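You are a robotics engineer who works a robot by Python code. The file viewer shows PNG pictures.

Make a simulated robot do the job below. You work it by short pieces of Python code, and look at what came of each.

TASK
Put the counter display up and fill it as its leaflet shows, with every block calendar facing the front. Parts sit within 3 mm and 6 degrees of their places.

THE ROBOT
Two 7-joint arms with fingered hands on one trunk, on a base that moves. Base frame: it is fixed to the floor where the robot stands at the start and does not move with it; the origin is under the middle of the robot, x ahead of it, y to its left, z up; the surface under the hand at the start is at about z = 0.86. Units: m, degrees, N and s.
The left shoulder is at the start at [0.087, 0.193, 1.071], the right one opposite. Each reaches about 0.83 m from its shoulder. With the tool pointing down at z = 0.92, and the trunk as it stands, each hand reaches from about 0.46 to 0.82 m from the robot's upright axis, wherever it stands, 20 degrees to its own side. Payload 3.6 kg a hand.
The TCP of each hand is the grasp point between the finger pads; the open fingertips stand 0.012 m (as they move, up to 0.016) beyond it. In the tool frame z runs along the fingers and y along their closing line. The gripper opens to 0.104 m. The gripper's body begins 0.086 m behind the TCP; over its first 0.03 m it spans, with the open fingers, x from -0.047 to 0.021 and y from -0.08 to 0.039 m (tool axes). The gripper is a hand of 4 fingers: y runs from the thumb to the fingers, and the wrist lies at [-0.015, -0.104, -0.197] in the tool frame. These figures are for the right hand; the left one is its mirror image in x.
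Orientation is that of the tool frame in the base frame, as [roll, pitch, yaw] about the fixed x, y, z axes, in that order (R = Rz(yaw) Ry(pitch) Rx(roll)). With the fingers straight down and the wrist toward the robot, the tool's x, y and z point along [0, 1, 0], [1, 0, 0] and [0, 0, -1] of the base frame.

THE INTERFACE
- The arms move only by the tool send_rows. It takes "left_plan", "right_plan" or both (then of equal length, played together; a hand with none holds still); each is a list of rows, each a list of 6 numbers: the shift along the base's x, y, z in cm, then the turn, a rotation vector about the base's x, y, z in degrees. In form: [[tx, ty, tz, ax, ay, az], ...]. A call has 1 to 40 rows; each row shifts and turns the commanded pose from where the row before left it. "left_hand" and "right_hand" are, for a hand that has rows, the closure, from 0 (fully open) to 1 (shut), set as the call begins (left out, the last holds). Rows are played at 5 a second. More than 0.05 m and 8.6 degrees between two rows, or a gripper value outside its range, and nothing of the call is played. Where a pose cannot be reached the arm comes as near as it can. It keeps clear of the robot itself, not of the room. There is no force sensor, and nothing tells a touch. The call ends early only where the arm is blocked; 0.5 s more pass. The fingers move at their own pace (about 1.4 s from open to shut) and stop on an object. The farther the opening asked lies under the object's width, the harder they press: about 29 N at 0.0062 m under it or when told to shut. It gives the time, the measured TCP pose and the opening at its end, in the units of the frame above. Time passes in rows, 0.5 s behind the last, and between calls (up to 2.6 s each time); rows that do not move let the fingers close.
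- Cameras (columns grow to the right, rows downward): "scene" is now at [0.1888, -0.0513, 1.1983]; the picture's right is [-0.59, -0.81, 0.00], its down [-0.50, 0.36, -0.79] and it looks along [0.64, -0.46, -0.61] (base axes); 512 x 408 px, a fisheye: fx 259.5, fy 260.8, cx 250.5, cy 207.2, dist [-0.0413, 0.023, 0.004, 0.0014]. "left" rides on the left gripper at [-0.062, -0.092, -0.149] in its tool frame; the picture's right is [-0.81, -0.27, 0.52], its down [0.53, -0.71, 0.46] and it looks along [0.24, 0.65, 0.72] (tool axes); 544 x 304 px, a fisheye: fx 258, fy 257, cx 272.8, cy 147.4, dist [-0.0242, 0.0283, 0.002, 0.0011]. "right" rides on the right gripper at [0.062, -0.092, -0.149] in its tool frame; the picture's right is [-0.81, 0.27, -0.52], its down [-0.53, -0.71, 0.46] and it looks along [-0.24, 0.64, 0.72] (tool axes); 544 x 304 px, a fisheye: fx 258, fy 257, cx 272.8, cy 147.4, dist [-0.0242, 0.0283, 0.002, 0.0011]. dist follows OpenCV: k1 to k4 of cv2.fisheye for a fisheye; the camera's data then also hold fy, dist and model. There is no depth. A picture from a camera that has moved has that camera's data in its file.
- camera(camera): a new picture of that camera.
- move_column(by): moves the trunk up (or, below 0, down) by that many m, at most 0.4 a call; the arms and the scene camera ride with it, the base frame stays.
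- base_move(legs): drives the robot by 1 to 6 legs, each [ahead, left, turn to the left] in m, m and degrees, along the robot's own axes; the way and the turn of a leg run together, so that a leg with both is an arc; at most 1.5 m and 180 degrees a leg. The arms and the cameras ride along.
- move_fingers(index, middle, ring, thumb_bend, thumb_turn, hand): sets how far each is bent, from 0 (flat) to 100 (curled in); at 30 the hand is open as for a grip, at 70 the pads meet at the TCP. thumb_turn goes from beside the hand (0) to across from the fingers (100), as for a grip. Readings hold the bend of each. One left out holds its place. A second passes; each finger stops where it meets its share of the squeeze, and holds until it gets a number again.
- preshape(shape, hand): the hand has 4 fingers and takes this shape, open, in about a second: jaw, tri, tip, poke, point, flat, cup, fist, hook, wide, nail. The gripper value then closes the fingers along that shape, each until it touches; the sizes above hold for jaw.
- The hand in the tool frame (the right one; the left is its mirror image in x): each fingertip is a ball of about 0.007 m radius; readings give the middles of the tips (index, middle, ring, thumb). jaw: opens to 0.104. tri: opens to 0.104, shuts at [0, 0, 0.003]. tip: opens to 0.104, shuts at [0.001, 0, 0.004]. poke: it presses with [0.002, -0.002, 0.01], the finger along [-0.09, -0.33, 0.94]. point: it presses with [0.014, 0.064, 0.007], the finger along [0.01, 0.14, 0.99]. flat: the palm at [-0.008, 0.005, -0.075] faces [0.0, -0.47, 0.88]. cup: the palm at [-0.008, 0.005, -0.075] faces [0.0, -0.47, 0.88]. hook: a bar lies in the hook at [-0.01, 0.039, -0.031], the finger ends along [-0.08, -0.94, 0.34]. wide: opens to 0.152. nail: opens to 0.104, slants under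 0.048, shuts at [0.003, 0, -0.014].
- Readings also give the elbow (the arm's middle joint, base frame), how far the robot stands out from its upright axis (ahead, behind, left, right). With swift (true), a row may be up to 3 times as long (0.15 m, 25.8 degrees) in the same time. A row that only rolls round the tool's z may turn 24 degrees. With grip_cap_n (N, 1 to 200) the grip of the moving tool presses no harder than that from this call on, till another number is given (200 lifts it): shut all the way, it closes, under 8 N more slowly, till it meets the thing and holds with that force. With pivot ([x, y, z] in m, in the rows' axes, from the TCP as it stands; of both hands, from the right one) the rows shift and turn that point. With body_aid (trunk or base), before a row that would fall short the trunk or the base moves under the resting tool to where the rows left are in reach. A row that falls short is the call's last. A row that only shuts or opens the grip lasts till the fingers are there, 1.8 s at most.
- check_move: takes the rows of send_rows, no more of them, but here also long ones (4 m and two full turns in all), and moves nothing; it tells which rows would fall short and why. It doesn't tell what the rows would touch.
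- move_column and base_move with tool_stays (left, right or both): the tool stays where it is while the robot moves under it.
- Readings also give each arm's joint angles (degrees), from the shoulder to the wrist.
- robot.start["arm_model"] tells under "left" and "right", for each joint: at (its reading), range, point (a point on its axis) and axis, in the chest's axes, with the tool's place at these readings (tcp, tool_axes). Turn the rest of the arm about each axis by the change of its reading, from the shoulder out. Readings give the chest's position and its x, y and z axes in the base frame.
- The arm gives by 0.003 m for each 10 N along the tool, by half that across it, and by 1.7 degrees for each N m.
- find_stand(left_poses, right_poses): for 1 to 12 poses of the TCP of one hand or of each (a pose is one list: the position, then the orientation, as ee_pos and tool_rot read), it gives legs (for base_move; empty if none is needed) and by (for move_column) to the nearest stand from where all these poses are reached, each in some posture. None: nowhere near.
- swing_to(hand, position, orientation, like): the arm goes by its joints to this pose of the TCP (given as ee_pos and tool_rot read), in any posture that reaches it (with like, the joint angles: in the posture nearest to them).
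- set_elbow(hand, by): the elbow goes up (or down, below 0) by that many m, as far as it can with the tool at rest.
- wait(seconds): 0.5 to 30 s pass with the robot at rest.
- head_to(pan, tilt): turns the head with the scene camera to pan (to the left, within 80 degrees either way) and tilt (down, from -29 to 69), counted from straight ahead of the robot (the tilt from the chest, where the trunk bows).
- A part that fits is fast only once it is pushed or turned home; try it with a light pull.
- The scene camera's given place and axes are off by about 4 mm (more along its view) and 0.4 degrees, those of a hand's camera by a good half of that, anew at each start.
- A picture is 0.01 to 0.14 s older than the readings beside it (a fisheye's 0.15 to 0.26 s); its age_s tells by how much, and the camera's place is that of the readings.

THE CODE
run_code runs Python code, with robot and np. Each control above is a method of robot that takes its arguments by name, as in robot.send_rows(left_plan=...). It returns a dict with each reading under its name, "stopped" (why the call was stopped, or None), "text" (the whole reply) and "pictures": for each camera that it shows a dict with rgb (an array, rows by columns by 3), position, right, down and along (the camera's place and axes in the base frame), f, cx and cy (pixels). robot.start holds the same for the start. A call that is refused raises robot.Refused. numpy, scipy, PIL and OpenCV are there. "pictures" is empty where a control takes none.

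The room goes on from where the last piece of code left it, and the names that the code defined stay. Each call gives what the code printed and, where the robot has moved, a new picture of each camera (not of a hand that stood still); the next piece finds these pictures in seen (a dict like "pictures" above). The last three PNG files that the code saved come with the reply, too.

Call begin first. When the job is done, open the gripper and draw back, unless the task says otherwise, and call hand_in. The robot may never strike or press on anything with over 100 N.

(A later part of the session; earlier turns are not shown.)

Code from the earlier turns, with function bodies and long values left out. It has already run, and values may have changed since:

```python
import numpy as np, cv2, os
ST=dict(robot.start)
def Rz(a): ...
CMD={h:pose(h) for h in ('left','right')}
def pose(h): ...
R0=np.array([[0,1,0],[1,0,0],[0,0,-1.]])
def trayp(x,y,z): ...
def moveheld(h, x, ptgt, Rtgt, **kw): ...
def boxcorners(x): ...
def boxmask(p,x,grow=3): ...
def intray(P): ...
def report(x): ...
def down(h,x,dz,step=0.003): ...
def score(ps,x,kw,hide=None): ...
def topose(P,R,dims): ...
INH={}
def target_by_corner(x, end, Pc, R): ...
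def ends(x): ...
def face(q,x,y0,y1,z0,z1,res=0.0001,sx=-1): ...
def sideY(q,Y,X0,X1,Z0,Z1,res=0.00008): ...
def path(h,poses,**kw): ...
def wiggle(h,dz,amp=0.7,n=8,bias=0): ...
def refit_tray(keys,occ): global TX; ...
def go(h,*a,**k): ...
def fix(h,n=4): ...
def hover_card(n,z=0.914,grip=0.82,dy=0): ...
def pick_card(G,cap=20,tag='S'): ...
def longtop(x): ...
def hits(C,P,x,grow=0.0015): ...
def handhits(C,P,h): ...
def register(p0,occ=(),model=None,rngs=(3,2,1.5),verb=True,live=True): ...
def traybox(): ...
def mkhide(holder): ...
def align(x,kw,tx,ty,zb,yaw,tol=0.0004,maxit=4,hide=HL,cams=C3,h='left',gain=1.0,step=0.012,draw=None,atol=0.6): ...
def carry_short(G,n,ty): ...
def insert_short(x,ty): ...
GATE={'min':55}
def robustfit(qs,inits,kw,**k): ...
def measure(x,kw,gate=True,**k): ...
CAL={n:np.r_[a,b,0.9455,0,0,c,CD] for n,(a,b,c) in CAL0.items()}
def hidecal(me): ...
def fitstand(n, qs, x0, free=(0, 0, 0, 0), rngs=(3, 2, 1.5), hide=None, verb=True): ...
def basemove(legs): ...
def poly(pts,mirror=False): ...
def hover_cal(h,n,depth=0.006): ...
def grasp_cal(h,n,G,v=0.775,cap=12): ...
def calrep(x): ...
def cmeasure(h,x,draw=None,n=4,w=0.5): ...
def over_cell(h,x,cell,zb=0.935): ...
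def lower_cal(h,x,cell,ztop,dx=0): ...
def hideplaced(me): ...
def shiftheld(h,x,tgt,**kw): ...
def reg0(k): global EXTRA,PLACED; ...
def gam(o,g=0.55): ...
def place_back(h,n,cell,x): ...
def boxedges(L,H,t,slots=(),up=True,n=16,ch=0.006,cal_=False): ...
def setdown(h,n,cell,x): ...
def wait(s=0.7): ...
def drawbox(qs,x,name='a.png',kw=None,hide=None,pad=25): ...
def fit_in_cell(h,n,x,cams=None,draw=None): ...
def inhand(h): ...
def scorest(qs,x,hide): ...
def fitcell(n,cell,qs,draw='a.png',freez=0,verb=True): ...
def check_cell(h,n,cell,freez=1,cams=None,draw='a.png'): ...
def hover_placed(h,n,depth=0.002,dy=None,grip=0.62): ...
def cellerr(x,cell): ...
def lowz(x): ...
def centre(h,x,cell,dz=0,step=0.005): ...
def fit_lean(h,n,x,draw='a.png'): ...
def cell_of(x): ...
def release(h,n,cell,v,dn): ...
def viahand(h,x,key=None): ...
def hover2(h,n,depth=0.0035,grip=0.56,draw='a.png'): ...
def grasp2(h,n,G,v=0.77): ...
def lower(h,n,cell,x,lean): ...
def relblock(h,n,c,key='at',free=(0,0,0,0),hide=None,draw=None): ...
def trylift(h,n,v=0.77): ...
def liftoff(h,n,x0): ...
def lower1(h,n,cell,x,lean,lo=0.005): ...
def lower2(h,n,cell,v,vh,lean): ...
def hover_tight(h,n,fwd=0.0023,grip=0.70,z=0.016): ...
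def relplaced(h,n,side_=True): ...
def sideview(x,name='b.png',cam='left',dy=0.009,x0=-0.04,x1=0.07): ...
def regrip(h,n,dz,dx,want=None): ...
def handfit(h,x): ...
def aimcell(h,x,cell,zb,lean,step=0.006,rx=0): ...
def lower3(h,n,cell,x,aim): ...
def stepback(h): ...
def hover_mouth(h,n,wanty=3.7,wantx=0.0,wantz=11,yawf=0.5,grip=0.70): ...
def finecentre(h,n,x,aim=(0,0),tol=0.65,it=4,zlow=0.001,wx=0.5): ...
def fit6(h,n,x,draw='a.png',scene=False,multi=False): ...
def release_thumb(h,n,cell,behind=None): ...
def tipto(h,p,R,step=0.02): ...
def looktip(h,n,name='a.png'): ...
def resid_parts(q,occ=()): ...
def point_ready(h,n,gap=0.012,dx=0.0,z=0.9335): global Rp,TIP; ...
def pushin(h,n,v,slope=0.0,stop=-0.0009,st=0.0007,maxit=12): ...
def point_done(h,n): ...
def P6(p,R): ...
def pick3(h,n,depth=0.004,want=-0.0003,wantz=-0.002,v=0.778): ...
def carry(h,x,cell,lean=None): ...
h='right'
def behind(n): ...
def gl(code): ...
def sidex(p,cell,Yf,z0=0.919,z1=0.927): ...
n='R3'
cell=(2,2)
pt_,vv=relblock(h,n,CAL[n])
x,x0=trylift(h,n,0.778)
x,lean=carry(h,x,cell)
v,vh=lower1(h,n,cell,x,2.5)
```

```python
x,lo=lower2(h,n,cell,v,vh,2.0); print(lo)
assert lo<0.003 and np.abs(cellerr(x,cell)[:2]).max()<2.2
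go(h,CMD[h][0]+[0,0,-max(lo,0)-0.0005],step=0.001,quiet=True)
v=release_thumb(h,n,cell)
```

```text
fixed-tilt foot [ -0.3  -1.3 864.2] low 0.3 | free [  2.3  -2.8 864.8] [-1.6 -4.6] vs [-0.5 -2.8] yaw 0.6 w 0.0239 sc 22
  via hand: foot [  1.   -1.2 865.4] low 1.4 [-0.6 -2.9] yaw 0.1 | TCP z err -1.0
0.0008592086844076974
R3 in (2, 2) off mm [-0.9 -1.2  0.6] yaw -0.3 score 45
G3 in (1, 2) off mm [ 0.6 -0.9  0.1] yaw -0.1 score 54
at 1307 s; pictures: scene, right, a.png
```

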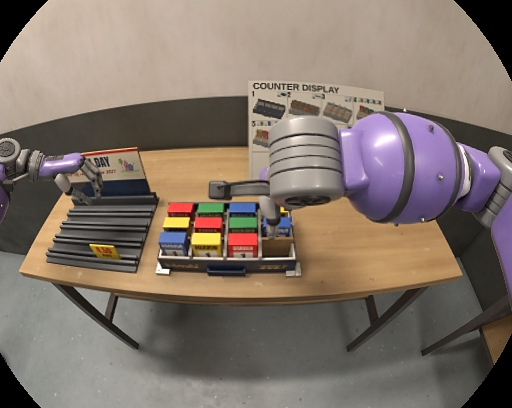

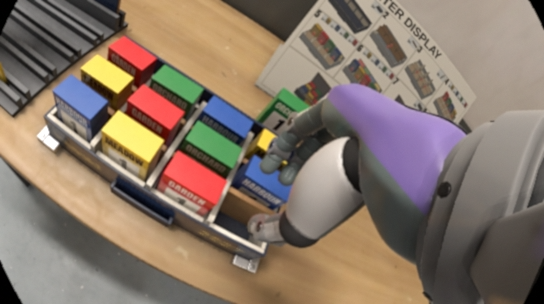

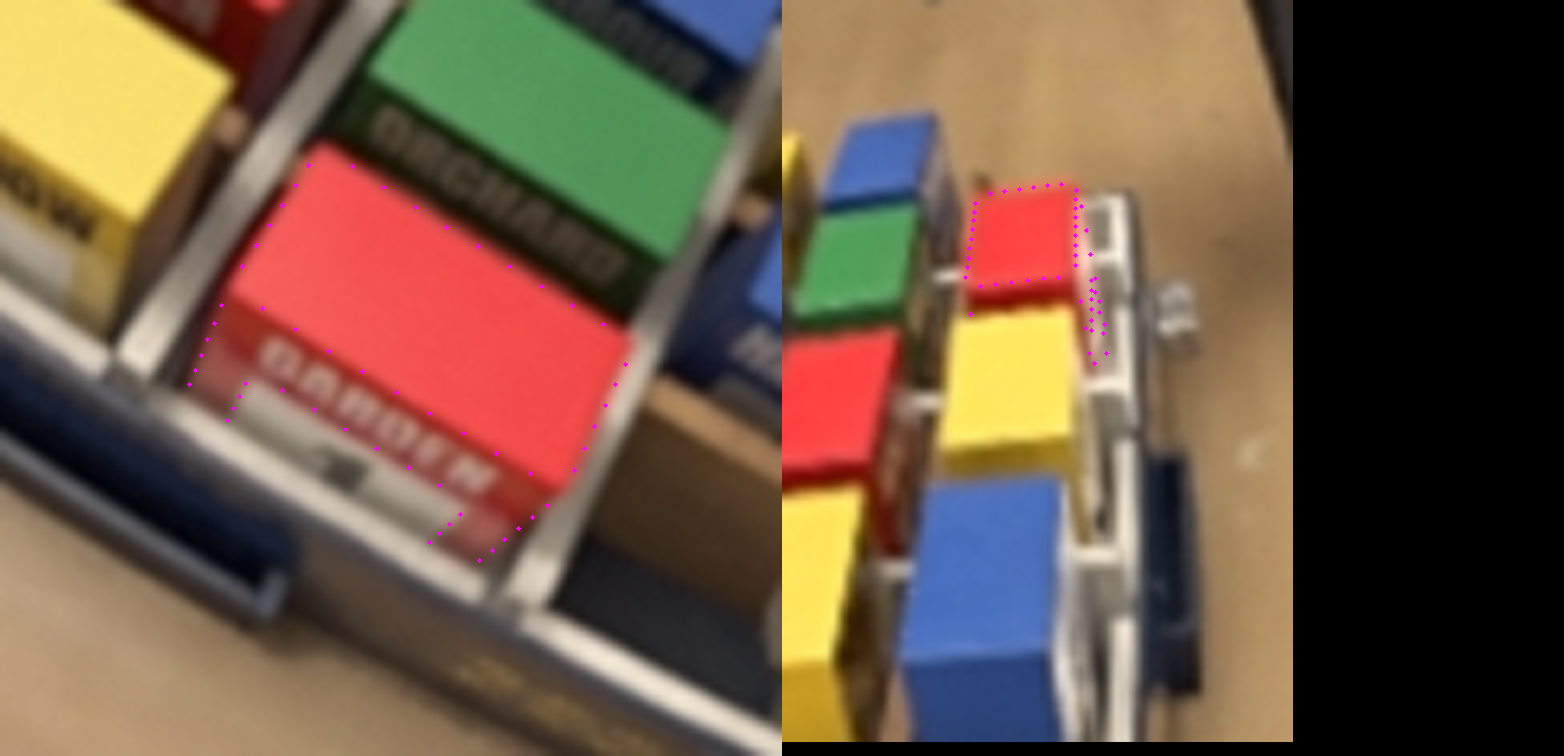

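```python
v=point_ready(h,n)
v=pushin(h,n,v,0.5,-0.0006,st=0.0006)
v=point_done(h,n)
```

```text
fix right [ 1.5 -0.2 -1.6] [-0.2  -0.2  -0.04]
tip [-44.  -75.5 935.9] cmd [-43.2 -76.8 933.5]
R3 in (2, 2) off mm [-0.5 -1.   0. ] yaw -0.1 score 52
tip [-43.4 -75.  933.8] cmd [-43.2 -73.8 933.5]
R3 in (2, 2) off mm [-0.5 -1.   0. ] yaw 0.4 score 46
tip [-45.  -72.6 933.7] cmd [-43.2 -72.8 933.5]
R3 in (2, 2) off mm [-0.5 -1.   0. ] yaw 0.1 score 48
tip [-44.2 -70.9 935.2] cmd [-43.2 -71.8 933.5]
R3 in (2, 2) off mm [-0.5 -0.9  0. ] yaw 0.3 score 51
tip [-43.9 -70.5 934.1] cmd [-43.1 -70.8 933.5]
R3 in (2, 2) off mm [-0.4  0.3  0. ] yaw 0.0 score 50
tip [-44.  -74.3 934.7] cmd [-43.2 -74.8 933.5]
R3 in (2, 2) off mm [-0.4  0.2  0. ] yaw 0.3 score 48
R3 in (2, 2) off mm [-0.9 -0.1  0.3] yaw -0.6 score 51
at 1325 s; pictures: scene, right, a.png
```

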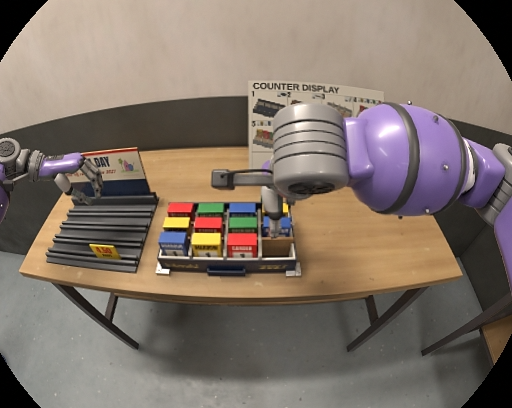

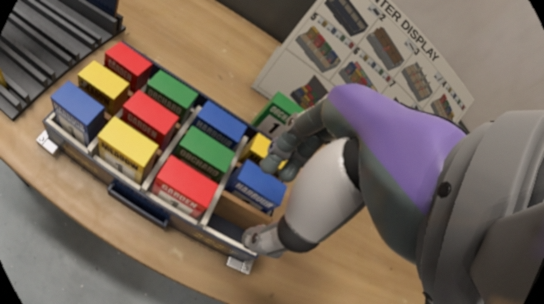

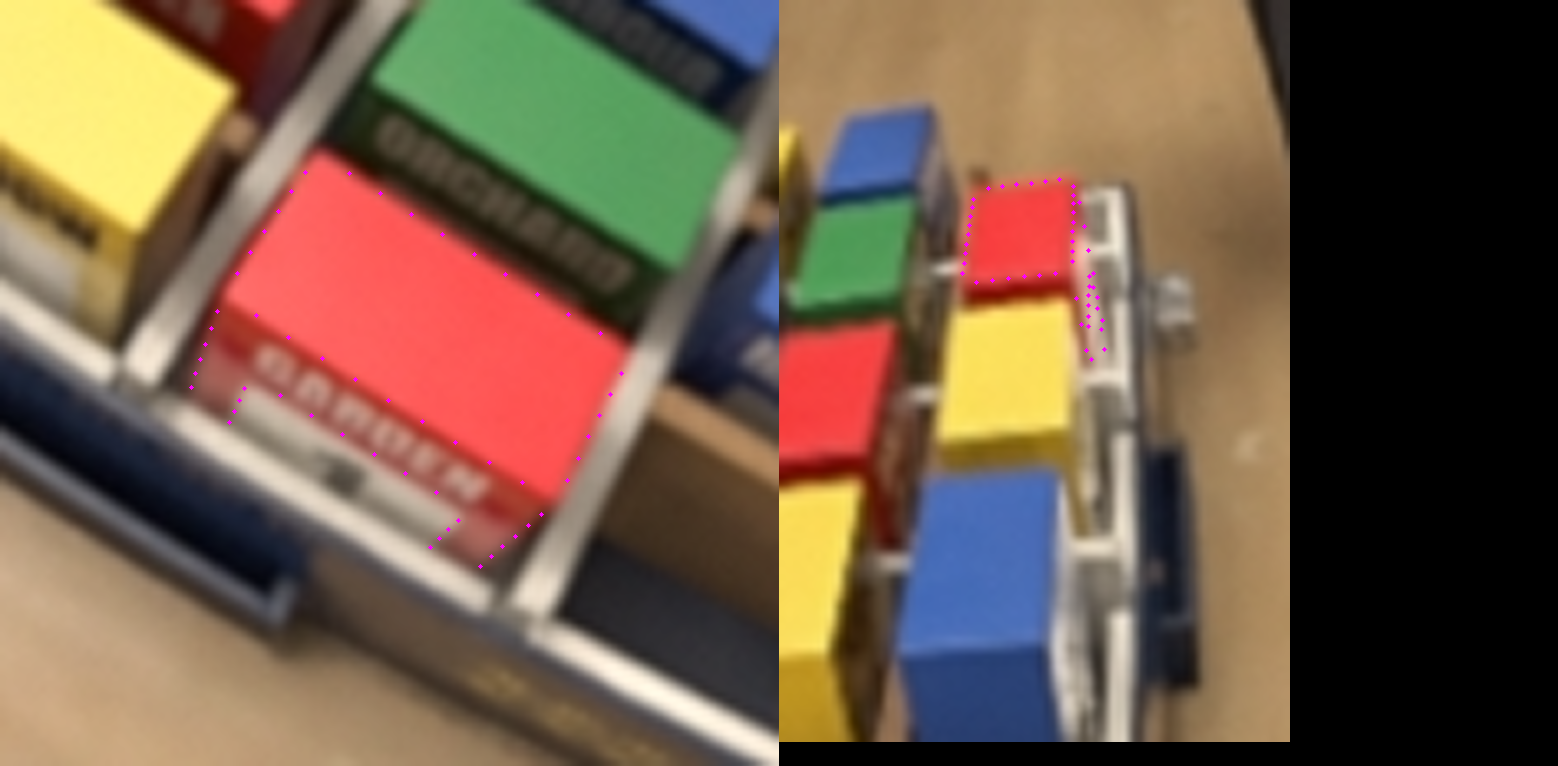

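```python
n='G1'; cell=(2,3)
go(h,np.r_[CMD[h][0][:2],1.06],quiet=True)
go(h,np.r_[CAL[n][:2],1.06],Rz(CAL[n][5])@R0,quiet=True)
x,x0=pick3(h,n,wantz=-0.0008)
```

```text
G1 73 res 0.40 [592.2  31.9 943. ] yaw -0.1 [27.6 84.2 27.1]
rel [-2.6  2.4 32.4] shift [ 0.3 -3.   0. ] z err 0.9 dyaw 1.4
at height [ 0.1  0.9 -1.3]
56/0.21 sd [0.72 0.3  1.23] [0.13 0.26 0.2 ]
score 38 tilt [-0.2  0.5 -0.1] inhand (array([ 1.5,  0.5, -7. ]), array([-0.14,  0.12, -0.02])) 0.0257
[[0.0091, 0.0204, 0.0044], [-0.0083, 0.0201, 0.0031], [-0.026, -0.0043, -0.0662], [-0.0001, -0.0182, 0.0016]] [60.0, 60.0, 100.0, 61.0, 100.0]
at 1338 s; pictures: scene, right, a.png
```

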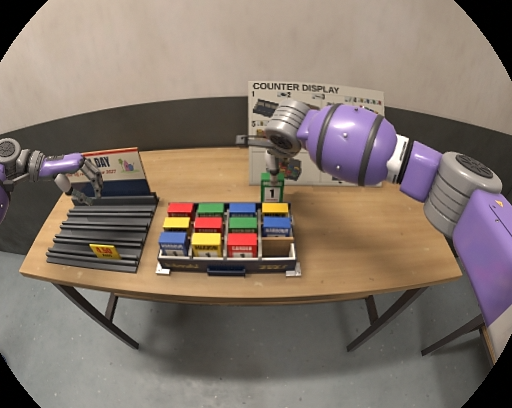

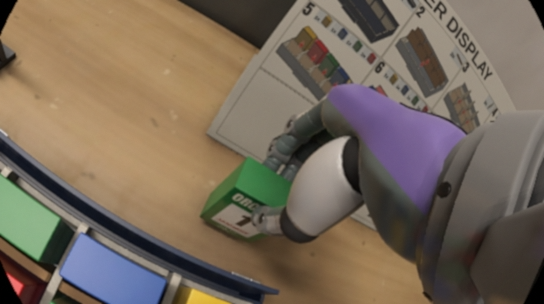

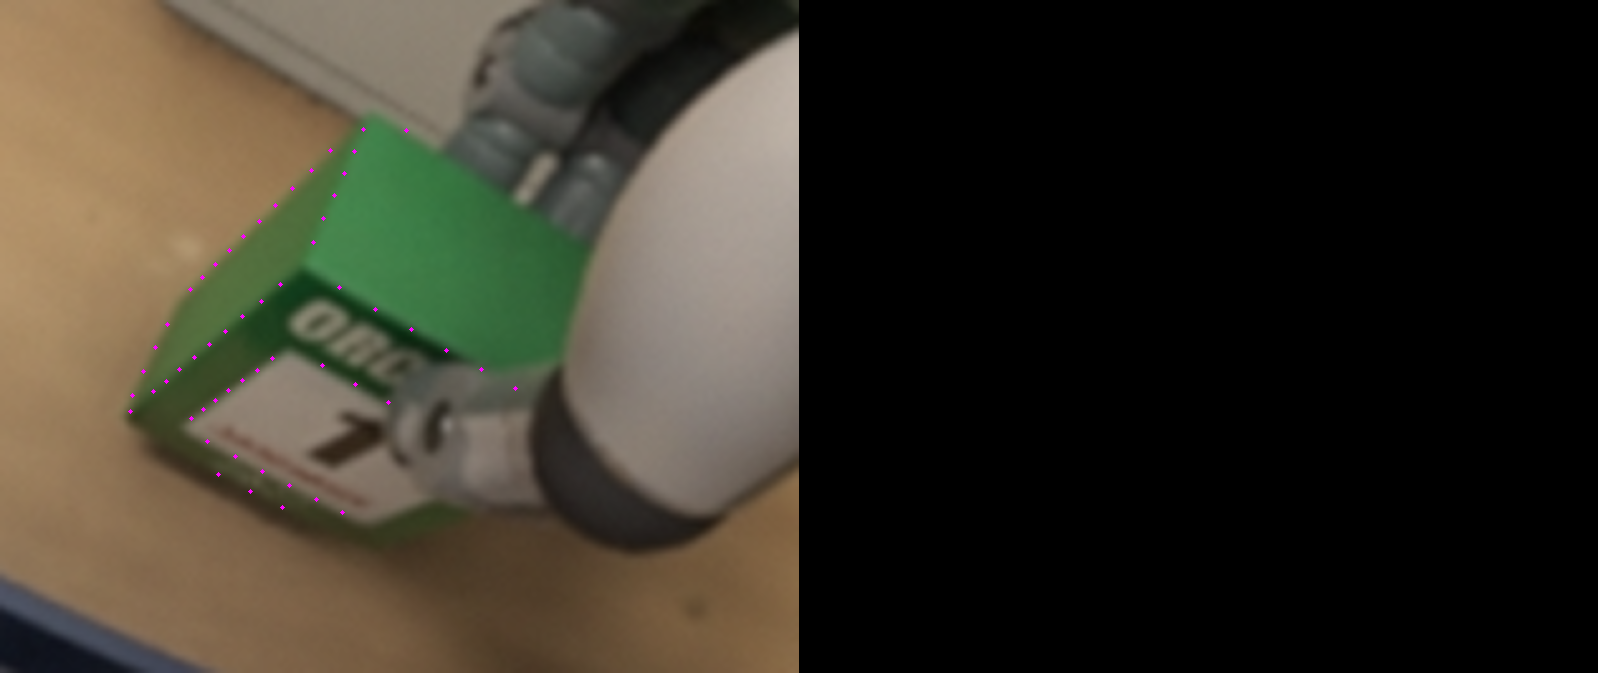

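```python
go(h,CMD[h][0]+[0,0,-0.0115],step=0.003,quiet=True); go(h,grip=0.62,extra=3,quiet=True); INH.clear()
go(h,CMD[h][0]+[0,0.0005,0.0026],step=0.001,quiet=True)
pt_,vv=relblock(h,n,CAL[n]); print(np.round(pt_*1000,1),vv)
CAL[n]=vv.copy()
x,x0=trylift(h,n,0.778); print(ST[h+'_fingertips'])
```

```text
[-0.2  1.8  0.8] [ 0.5927  0.0324  0.943   0.      0.     -1.4545  0.0276  0.0842  0.0271]
53/0.23 sd [0.59 0.28 1.05] [0.15 0.22 0.24]
score 38 tilt [-0.7 -1.1 -0.3] inhand (array([  2.2,  -5.9, -11.1]), array([-0.62, -1.42, -0.11])) 0.024
[[0.0091, 0.0181, 0.0043], [-0.0086, 0.0191, 0.0044], [-0.0247, -0.0063, -0.0616], [0.0013, -0.0215, 0.0031]]
at 1347 s; pictures: scene, a.png
```

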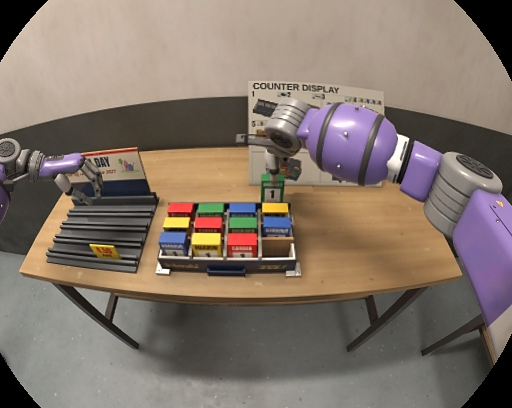

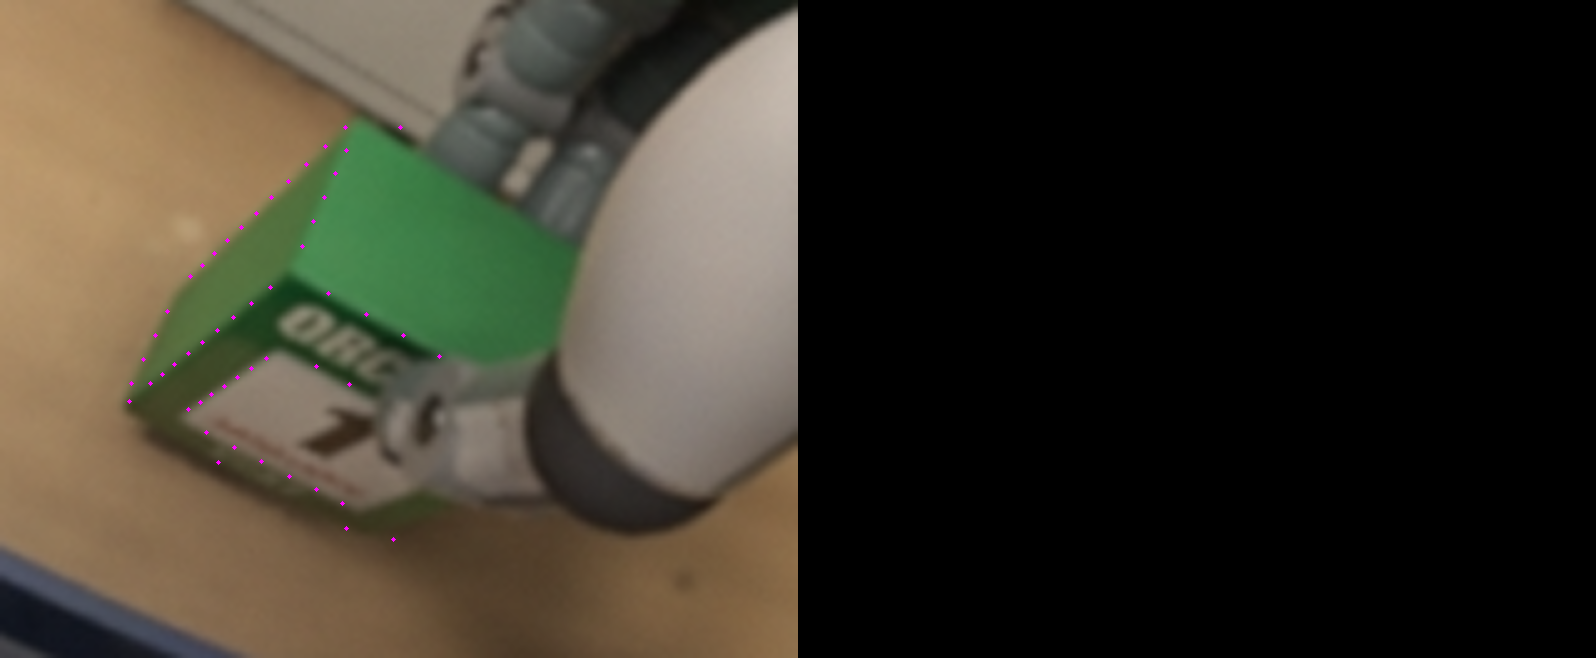

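```python
INH.clear(); GATE['min']=40
x=cmeasure(h,x0,draw='a.png',n=10); print(inhand(h), np.round((pose(h)[0]-x[:3])*1000,1))
```

```text
[r 52 0.27 0.4] [l 99 0.27 0.4] [s 139 0.29 0.2] 57/0.18 48/0.31 33/0.47 sd [0.18 0.1  0.27] [0.09 0.13 0.18]
score 89 bottom [ 135.9 -132.1  869.5] [137.7 -76.9 869.9] top [ 137.6 -132.7  953.7] [139.4 -77.6 954.1] ang [ 0.41  1.16 -1.89] dims [27.6 84.2 27.1]
(array([-0.2,  1.4,  2. ]), array([0.5 , 0.83, 0.42])) [ 0.4 -1.4  0.5]
at 1347 s; pictures: scene, a.png
```

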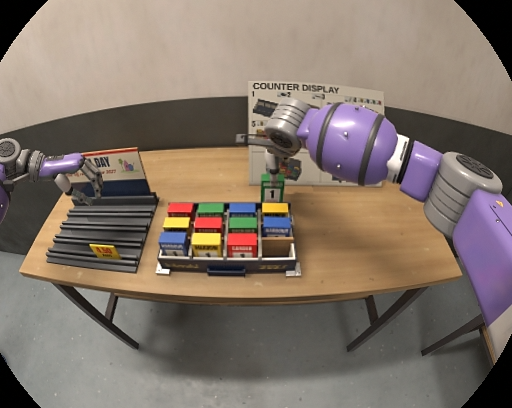

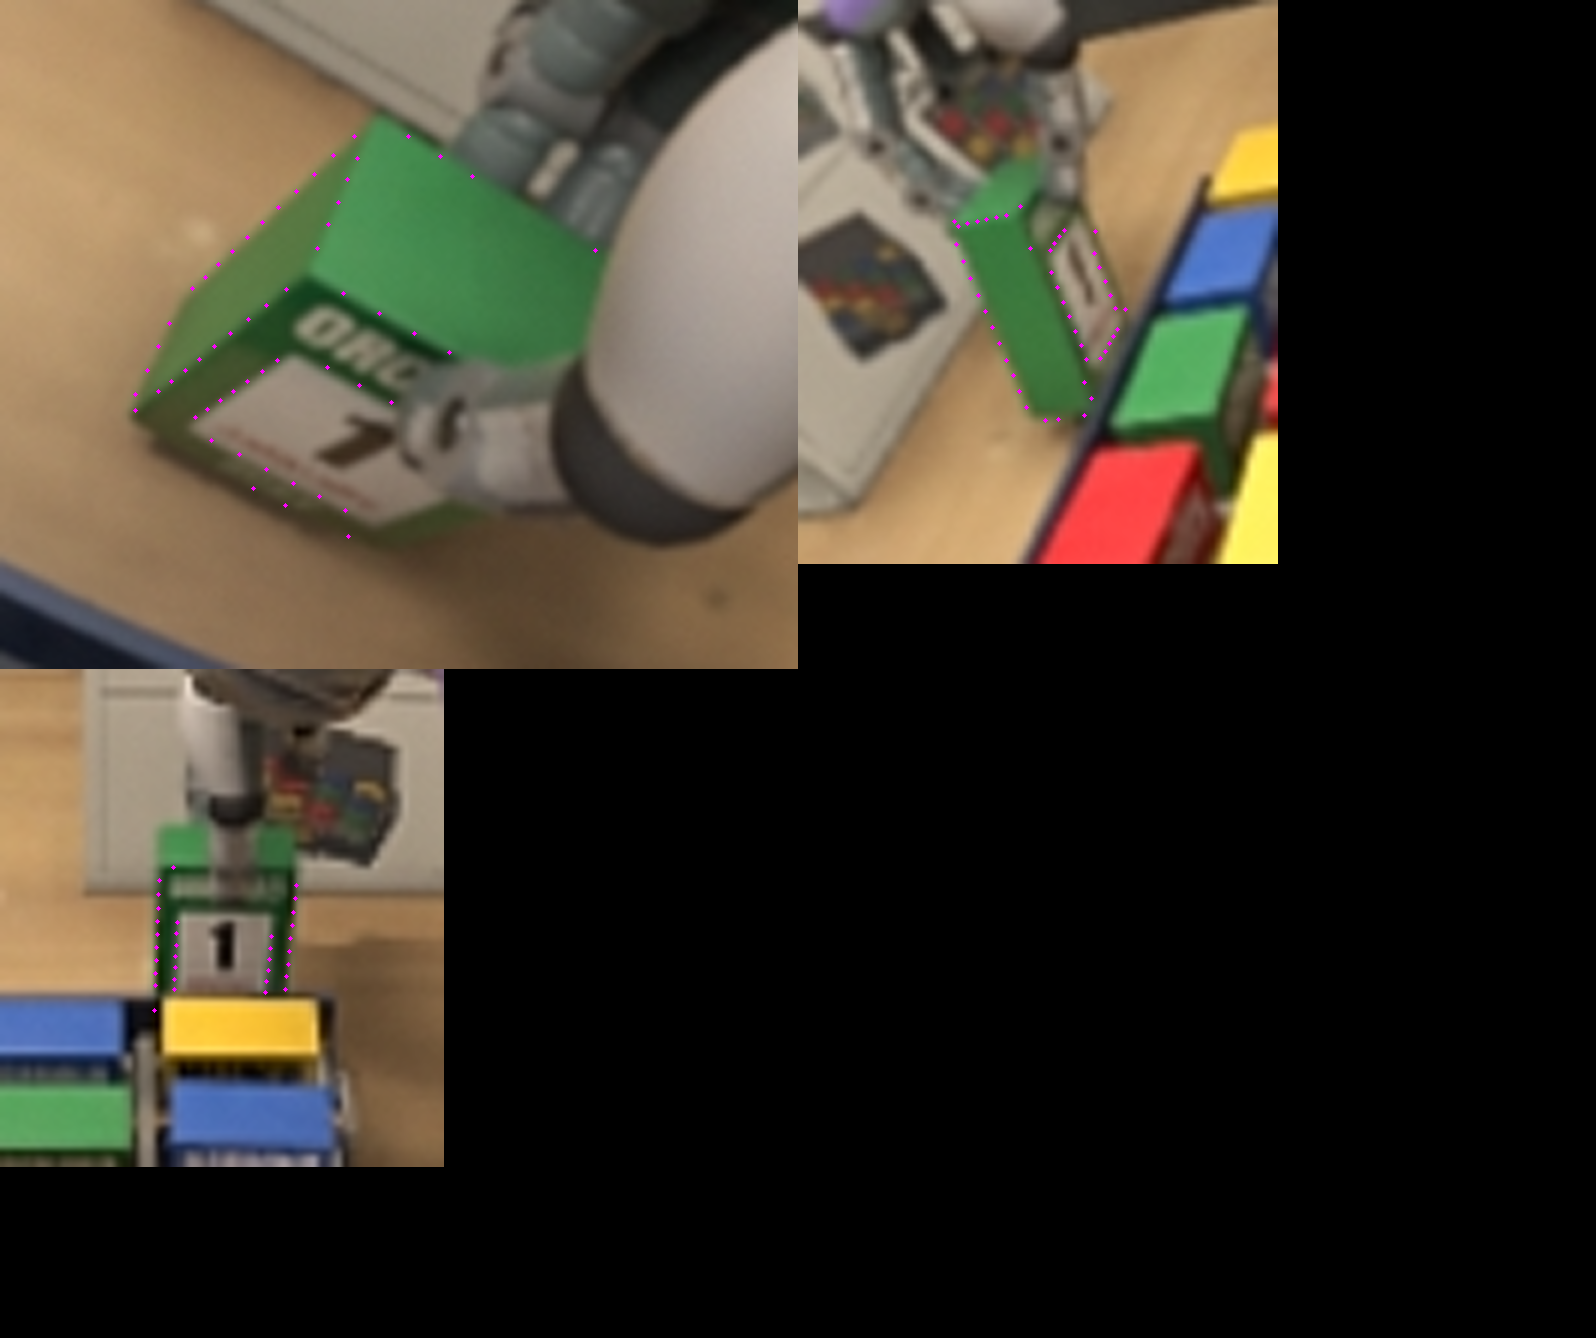

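```python
go(h,CMD[h][0]+[0,0,-0.0115],step=0.003,quiet=True); go(h,grip=0.62,extra=3,quiet=True); INH.clear()
go(h,CMD[h][0]+[0,0,-0.0022],step=0.001,quiet=True)
pt_,vv=relblock(h,n,CAL[n]); print(np.round(pt_*1000,1),vv)
CAL[n]=vv.copy()
x,x0=trylift(h,n,0.778); print(ST[h+'_fingertips']); INH.clear()
x=cmeasure(h,x0,draw=None,n=10); print(inhand(h), np.round((pose(h)[0]-x[:3])*1000,1))
```

```text
[-0.5  0.4 -0.3] [ 0.5905  0.0316  0.943   0.      0.     -1.1732  0.0276  0.0842  0.0271]
53/0.29 sd [0.54 0.24 0.92] [0.13 0.21 0.26]
score 38 tilt [-0.1 -1.5  0.1] inhand (array([  1.7,  -5.2, -11.4]), array([ 0.08, -1.77,  0.52])) 0.0252
[[0.0083, 0.0182, 0.0044], [-0.009, 0.0192, 0.0043], [-0.0244, -0.0057, -0.0609], [0.0002, -0.0209, 0.003]]
[r 52 0.24 1.0] [l 99 0.25 0.4] [s 139 0.30 0.4] 58/0.22 50/0.26 41/0.40 sd [0.16 0.09 0.25] [0.1  0.12 0.19]
score 95 bottom [ 135.5 -131.6  870.5] [136.8 -76.4 871.6] top [ 137.5 -133.2  954.7] [138.8 -78.  955.7] ang [ 1.06  1.4  -1.36] dims [27.6 84.2 27.1]
(array([-0.5,  1.8, -0.3]), array([1.18, 1.05, 0.91])) [-0.1 -2.3 -1.6]
at 1357 s; pictures: scene, a.png
```

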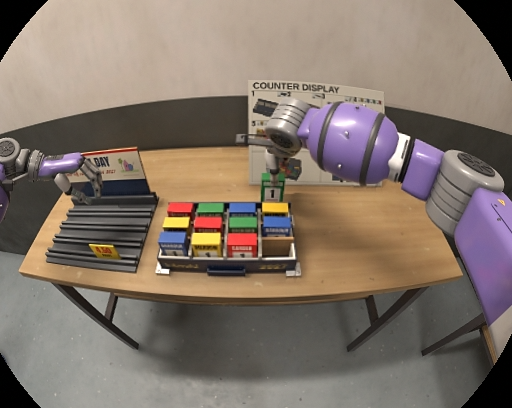

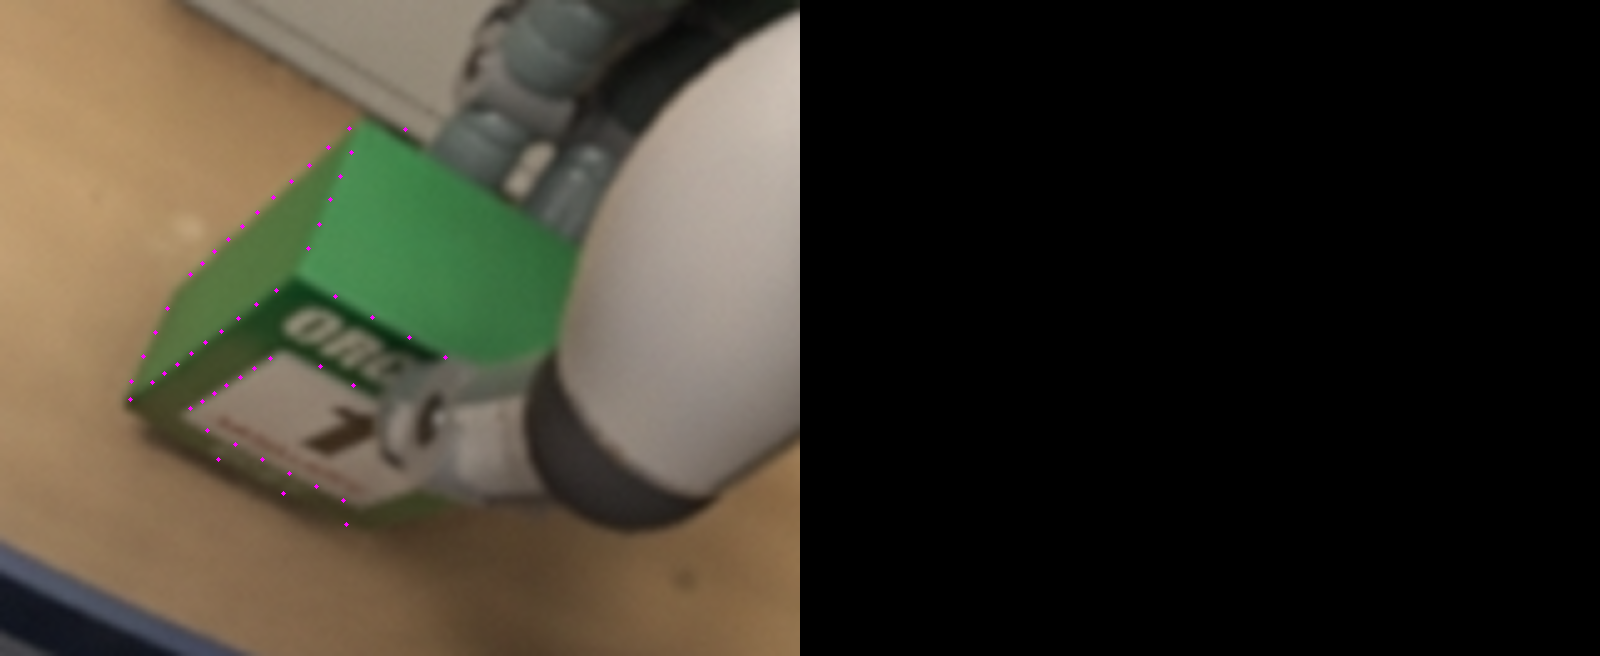

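```python
INH.clear(); x=liftoff(h,n,x)
x,lean=carry(h,x,cell)
```

```text
[r 107 0.18 1.0] [l 96 0.28 0.3] [s 127 0.28 0.8] 63/0.38 55/0.44 52/0.51 sd [0.2  0.1  0.29] [0.09 0.13 0.25]
score 91 bottom [ -42.  -135.4  971.3] [-42.  -80.2 969.9] top [ -41.4 -133.3 1055.4] [ -41.5  -78.1 1054. ] ang [-1.46  0.37  0.03] dims [27.6 84.2 27.1]
   (array([-0.2,  1.3,  0.7]), array([-0.61,  1.21,  0.82]))
lean 2.2
[r 97 0.17 0.1] [l 95 0.29 0.2] [s 116 0.30 0.7] 60/0.48 68/0.38 30/0.41 sd [0.17 0.11 0.24] [0.14 0.16 0.23]
score 62 bottom [ -40.5 -131.3  933.9] [-42.7 -76.2 935.7] top [ -43.7 -134.2 1018. ] [ -45.9  -79.1 1019.8] ang [ 1.9  -2.25  2.3 ] dims [27.6 84.2 27.1]
   [  0.5   1.4 934.8] (array([-0.7,  2.7,  2. ]), array([1.74, 1.4 , 3.07]))
[r 94 0.16 0.8] [l 95 0.28 0.4] [s 104 0.26 0.8] 49/0.41 27/0.42 28/0.57 sd [0.23 0.16 0.31] [0.14 0.19 0.33]
score 70 bottom [ -40.8 -133.3  927.5] [-41.  -78.1 927.1] top [ -43.9 -132.7 1011.6] [ -44.1  -77.5 1011.2] ang [-0.42 -2.1   0.2 ] dims [27.6 84.2 27.1]
   [  1.2  -0.6 927.3] (array([-0.6,  2.8,  2.7]), array([1.18, 1.34, 3.28])) 0.0237
TCP-top [-2.3 -1.8  0.3]
at 1365 s; pictures: scene, right, a.png
```

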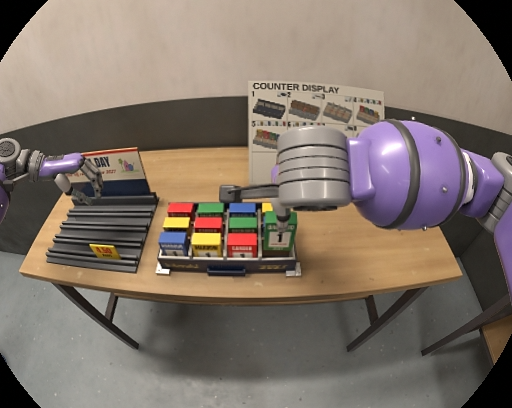

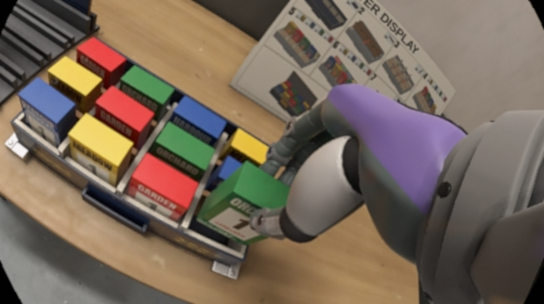

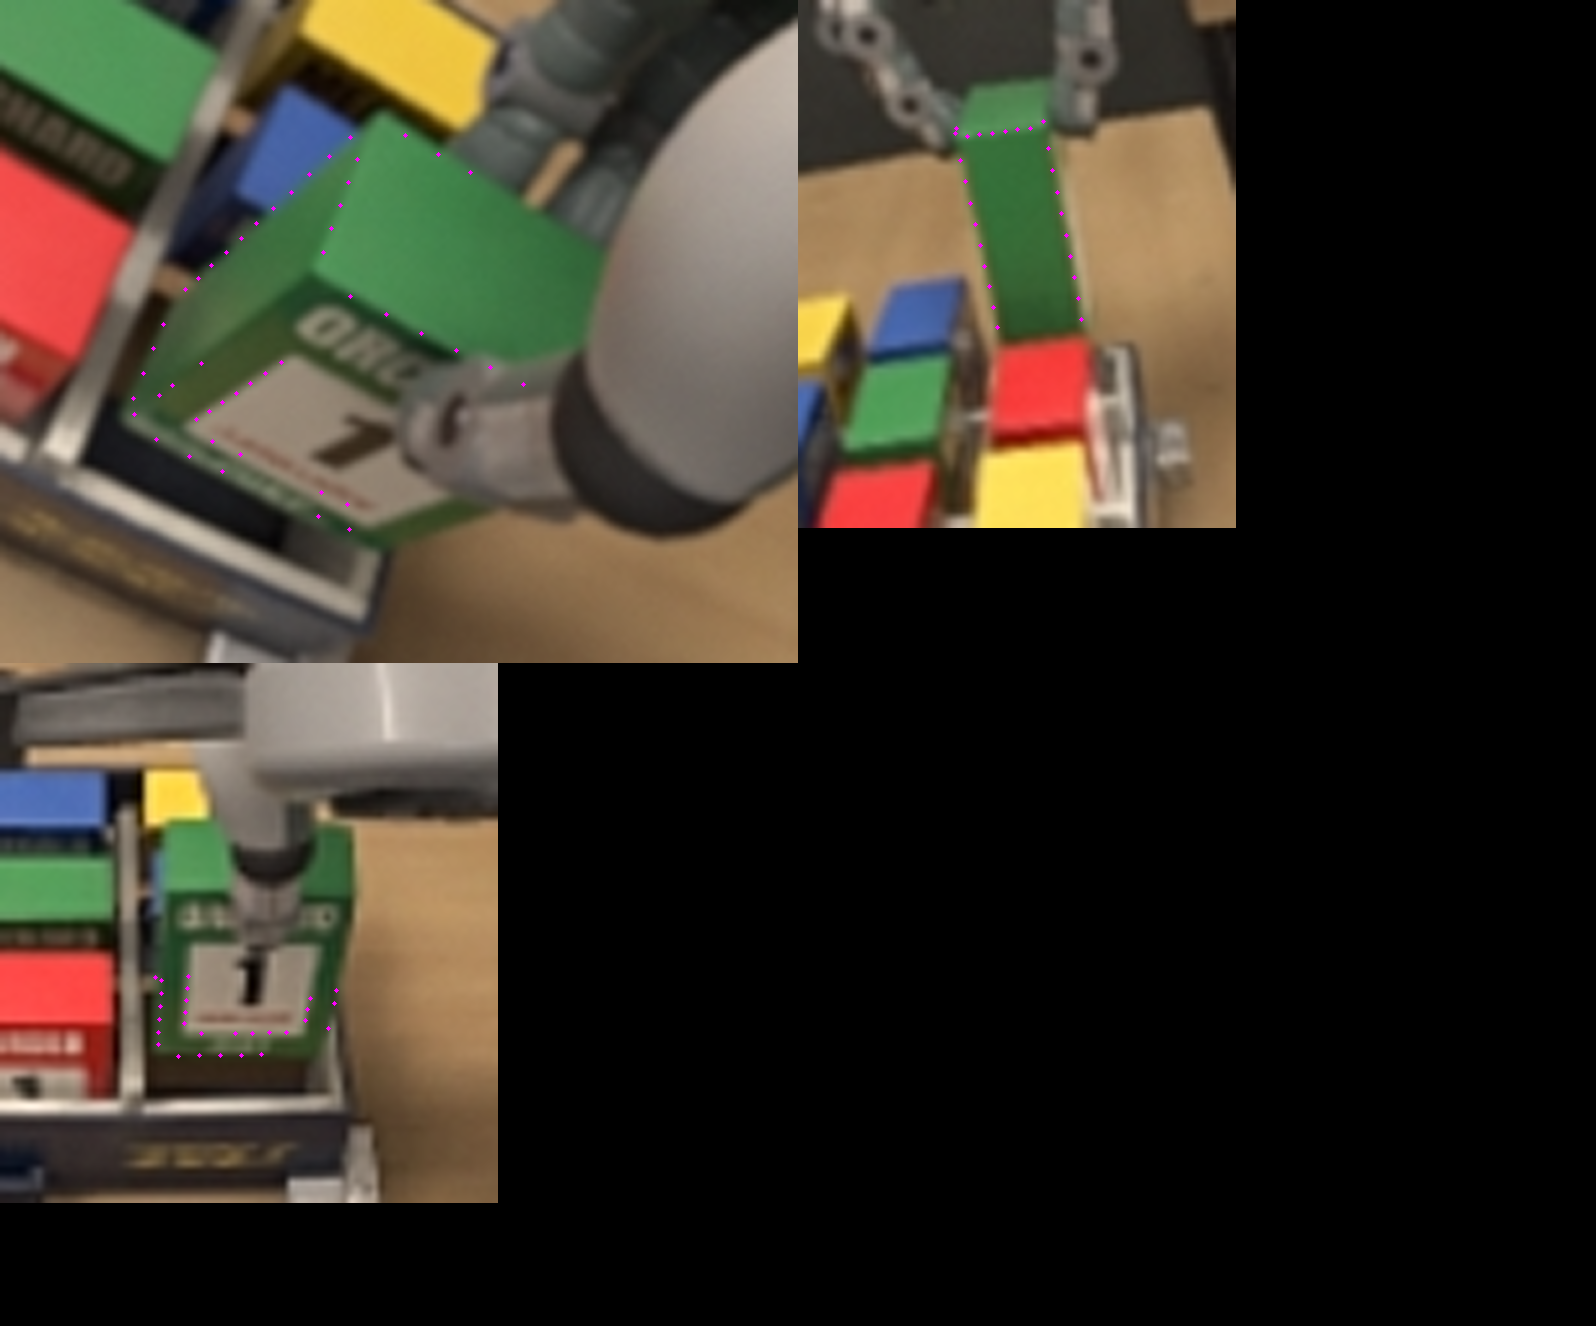

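```python
INH.clear(); x=cmeasure(h,x,draw='a.png',n=16); print(cellerr(x,cell), inhand(h), ST[h+'_gripper_width'],np.round((pose(h)[0]-x[:3])*1000,1))
```

```text
[r 94 0.17 1.0] [l 95 0.29 0.4] [s 103 0.28 0.4] 58/0.34 62/0.59 35/0.36 sd [0.17 0.11 0.22] [0.11 0.12 0.27]
score 75 bottom [ -42.6 -134.6  927.6] [-42.5 -79.4 926.4] top [ -44.2 -132.6 1011.8] [ -44.   -77.4 1010.5] ang [-1.34 -1.07 -0.14] dims [27.6 84.2 27.1]
[ -0.4  -1.9 927. ] (array([-0.6,  2.8,  2.7]), array([0.22, 2.32, 2.99])) 0.023 [-2.2 -1.8  0.5]
at 1366 s; pictures: scene, a.png
```

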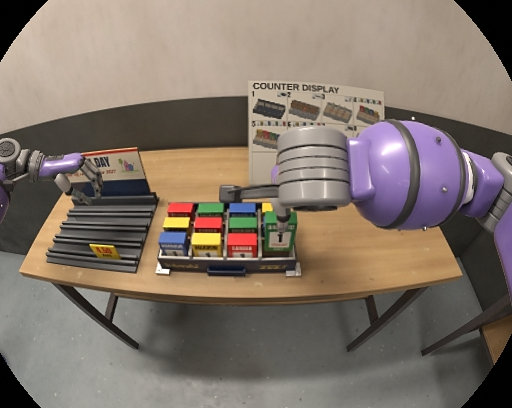

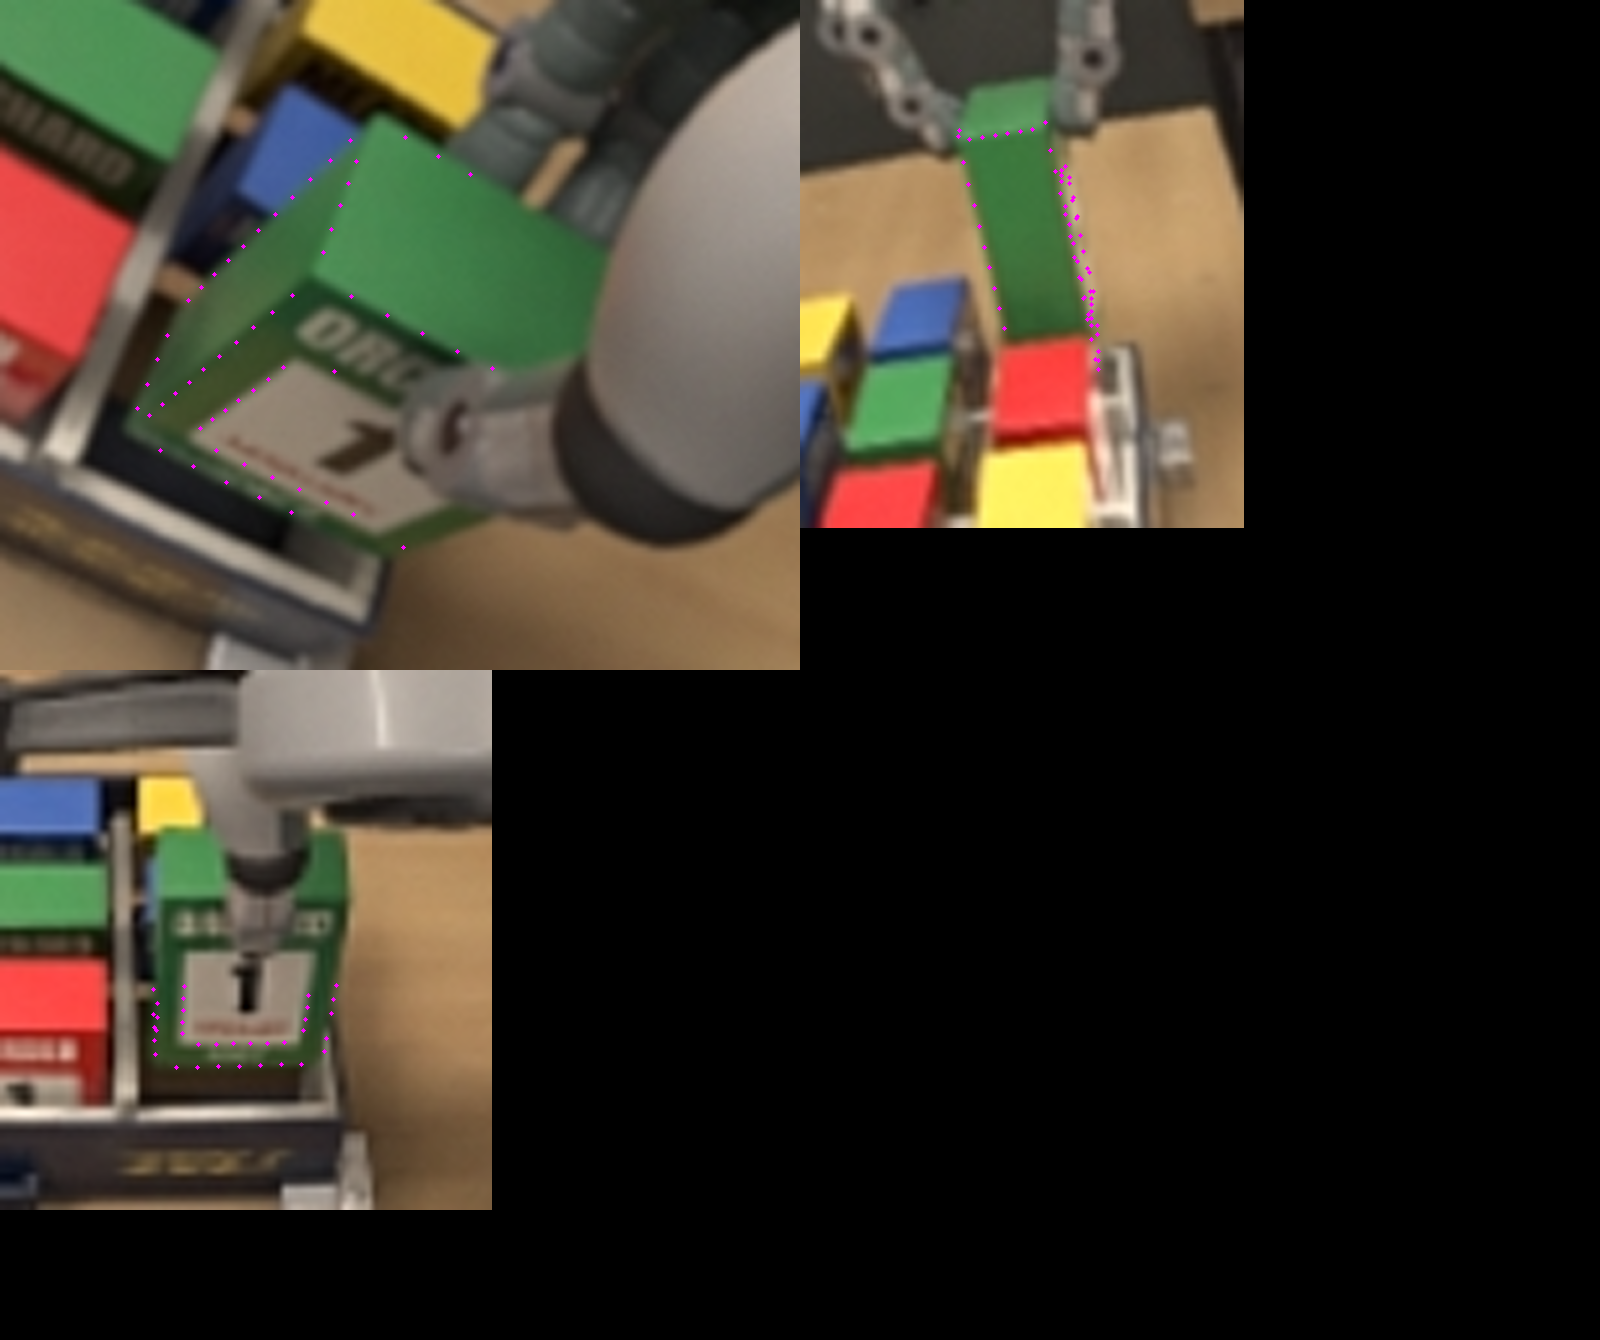

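```python
v,vh=lower1(h,n,cell,x,2.0); print(ST[h+'_gripper_width'])
```

```text
fixed-tilt foot [ -0.4  -0.4 868.9] low 5.0 | free [  2.4  -1.1 869.7] [-1.9 -3.8] vs [-1.3 -1.1] yaw 0.3 w 0.0245 sc 24
  via hand: foot [ -0.4  -0.8 868.7] low 4.8 [-1.3 -1.1] yaw -0.1 | TCP z err 2.2
0.0245
at 1370 s; pictures: scene, right, a.png
```

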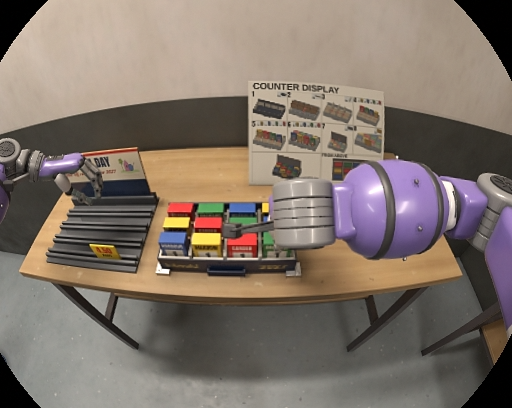

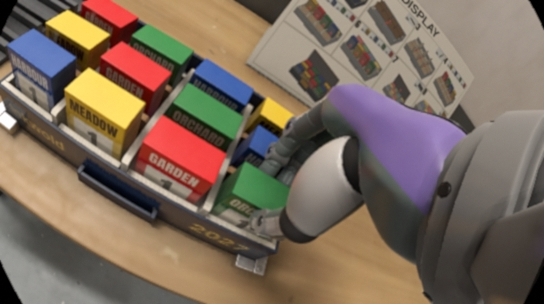

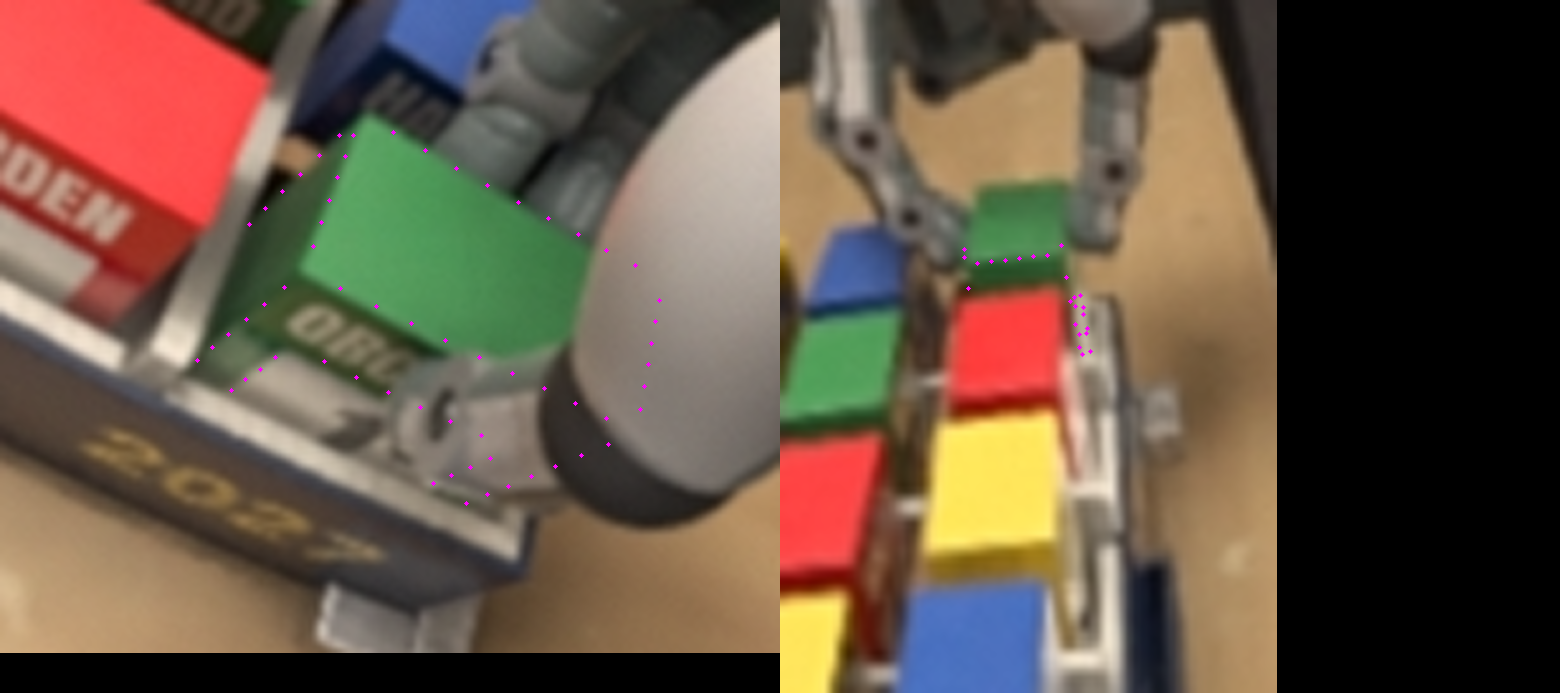

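```python
go(h,CMD[h][0]+[0.0004,0.0003,-0.0045],step=0.0015,quiet=True)
v=release_thumb(h,n,cell)
```

```text
G1 in (2, 3) off mm [-0.2  0.2  0.8] yaw -1.4 score 52
B2 in (1, 3) off mm [ 1.3 -0.4  0.4] yaw -3.1 score 48
at 1377 s; pictures: scene, right, a.png
```

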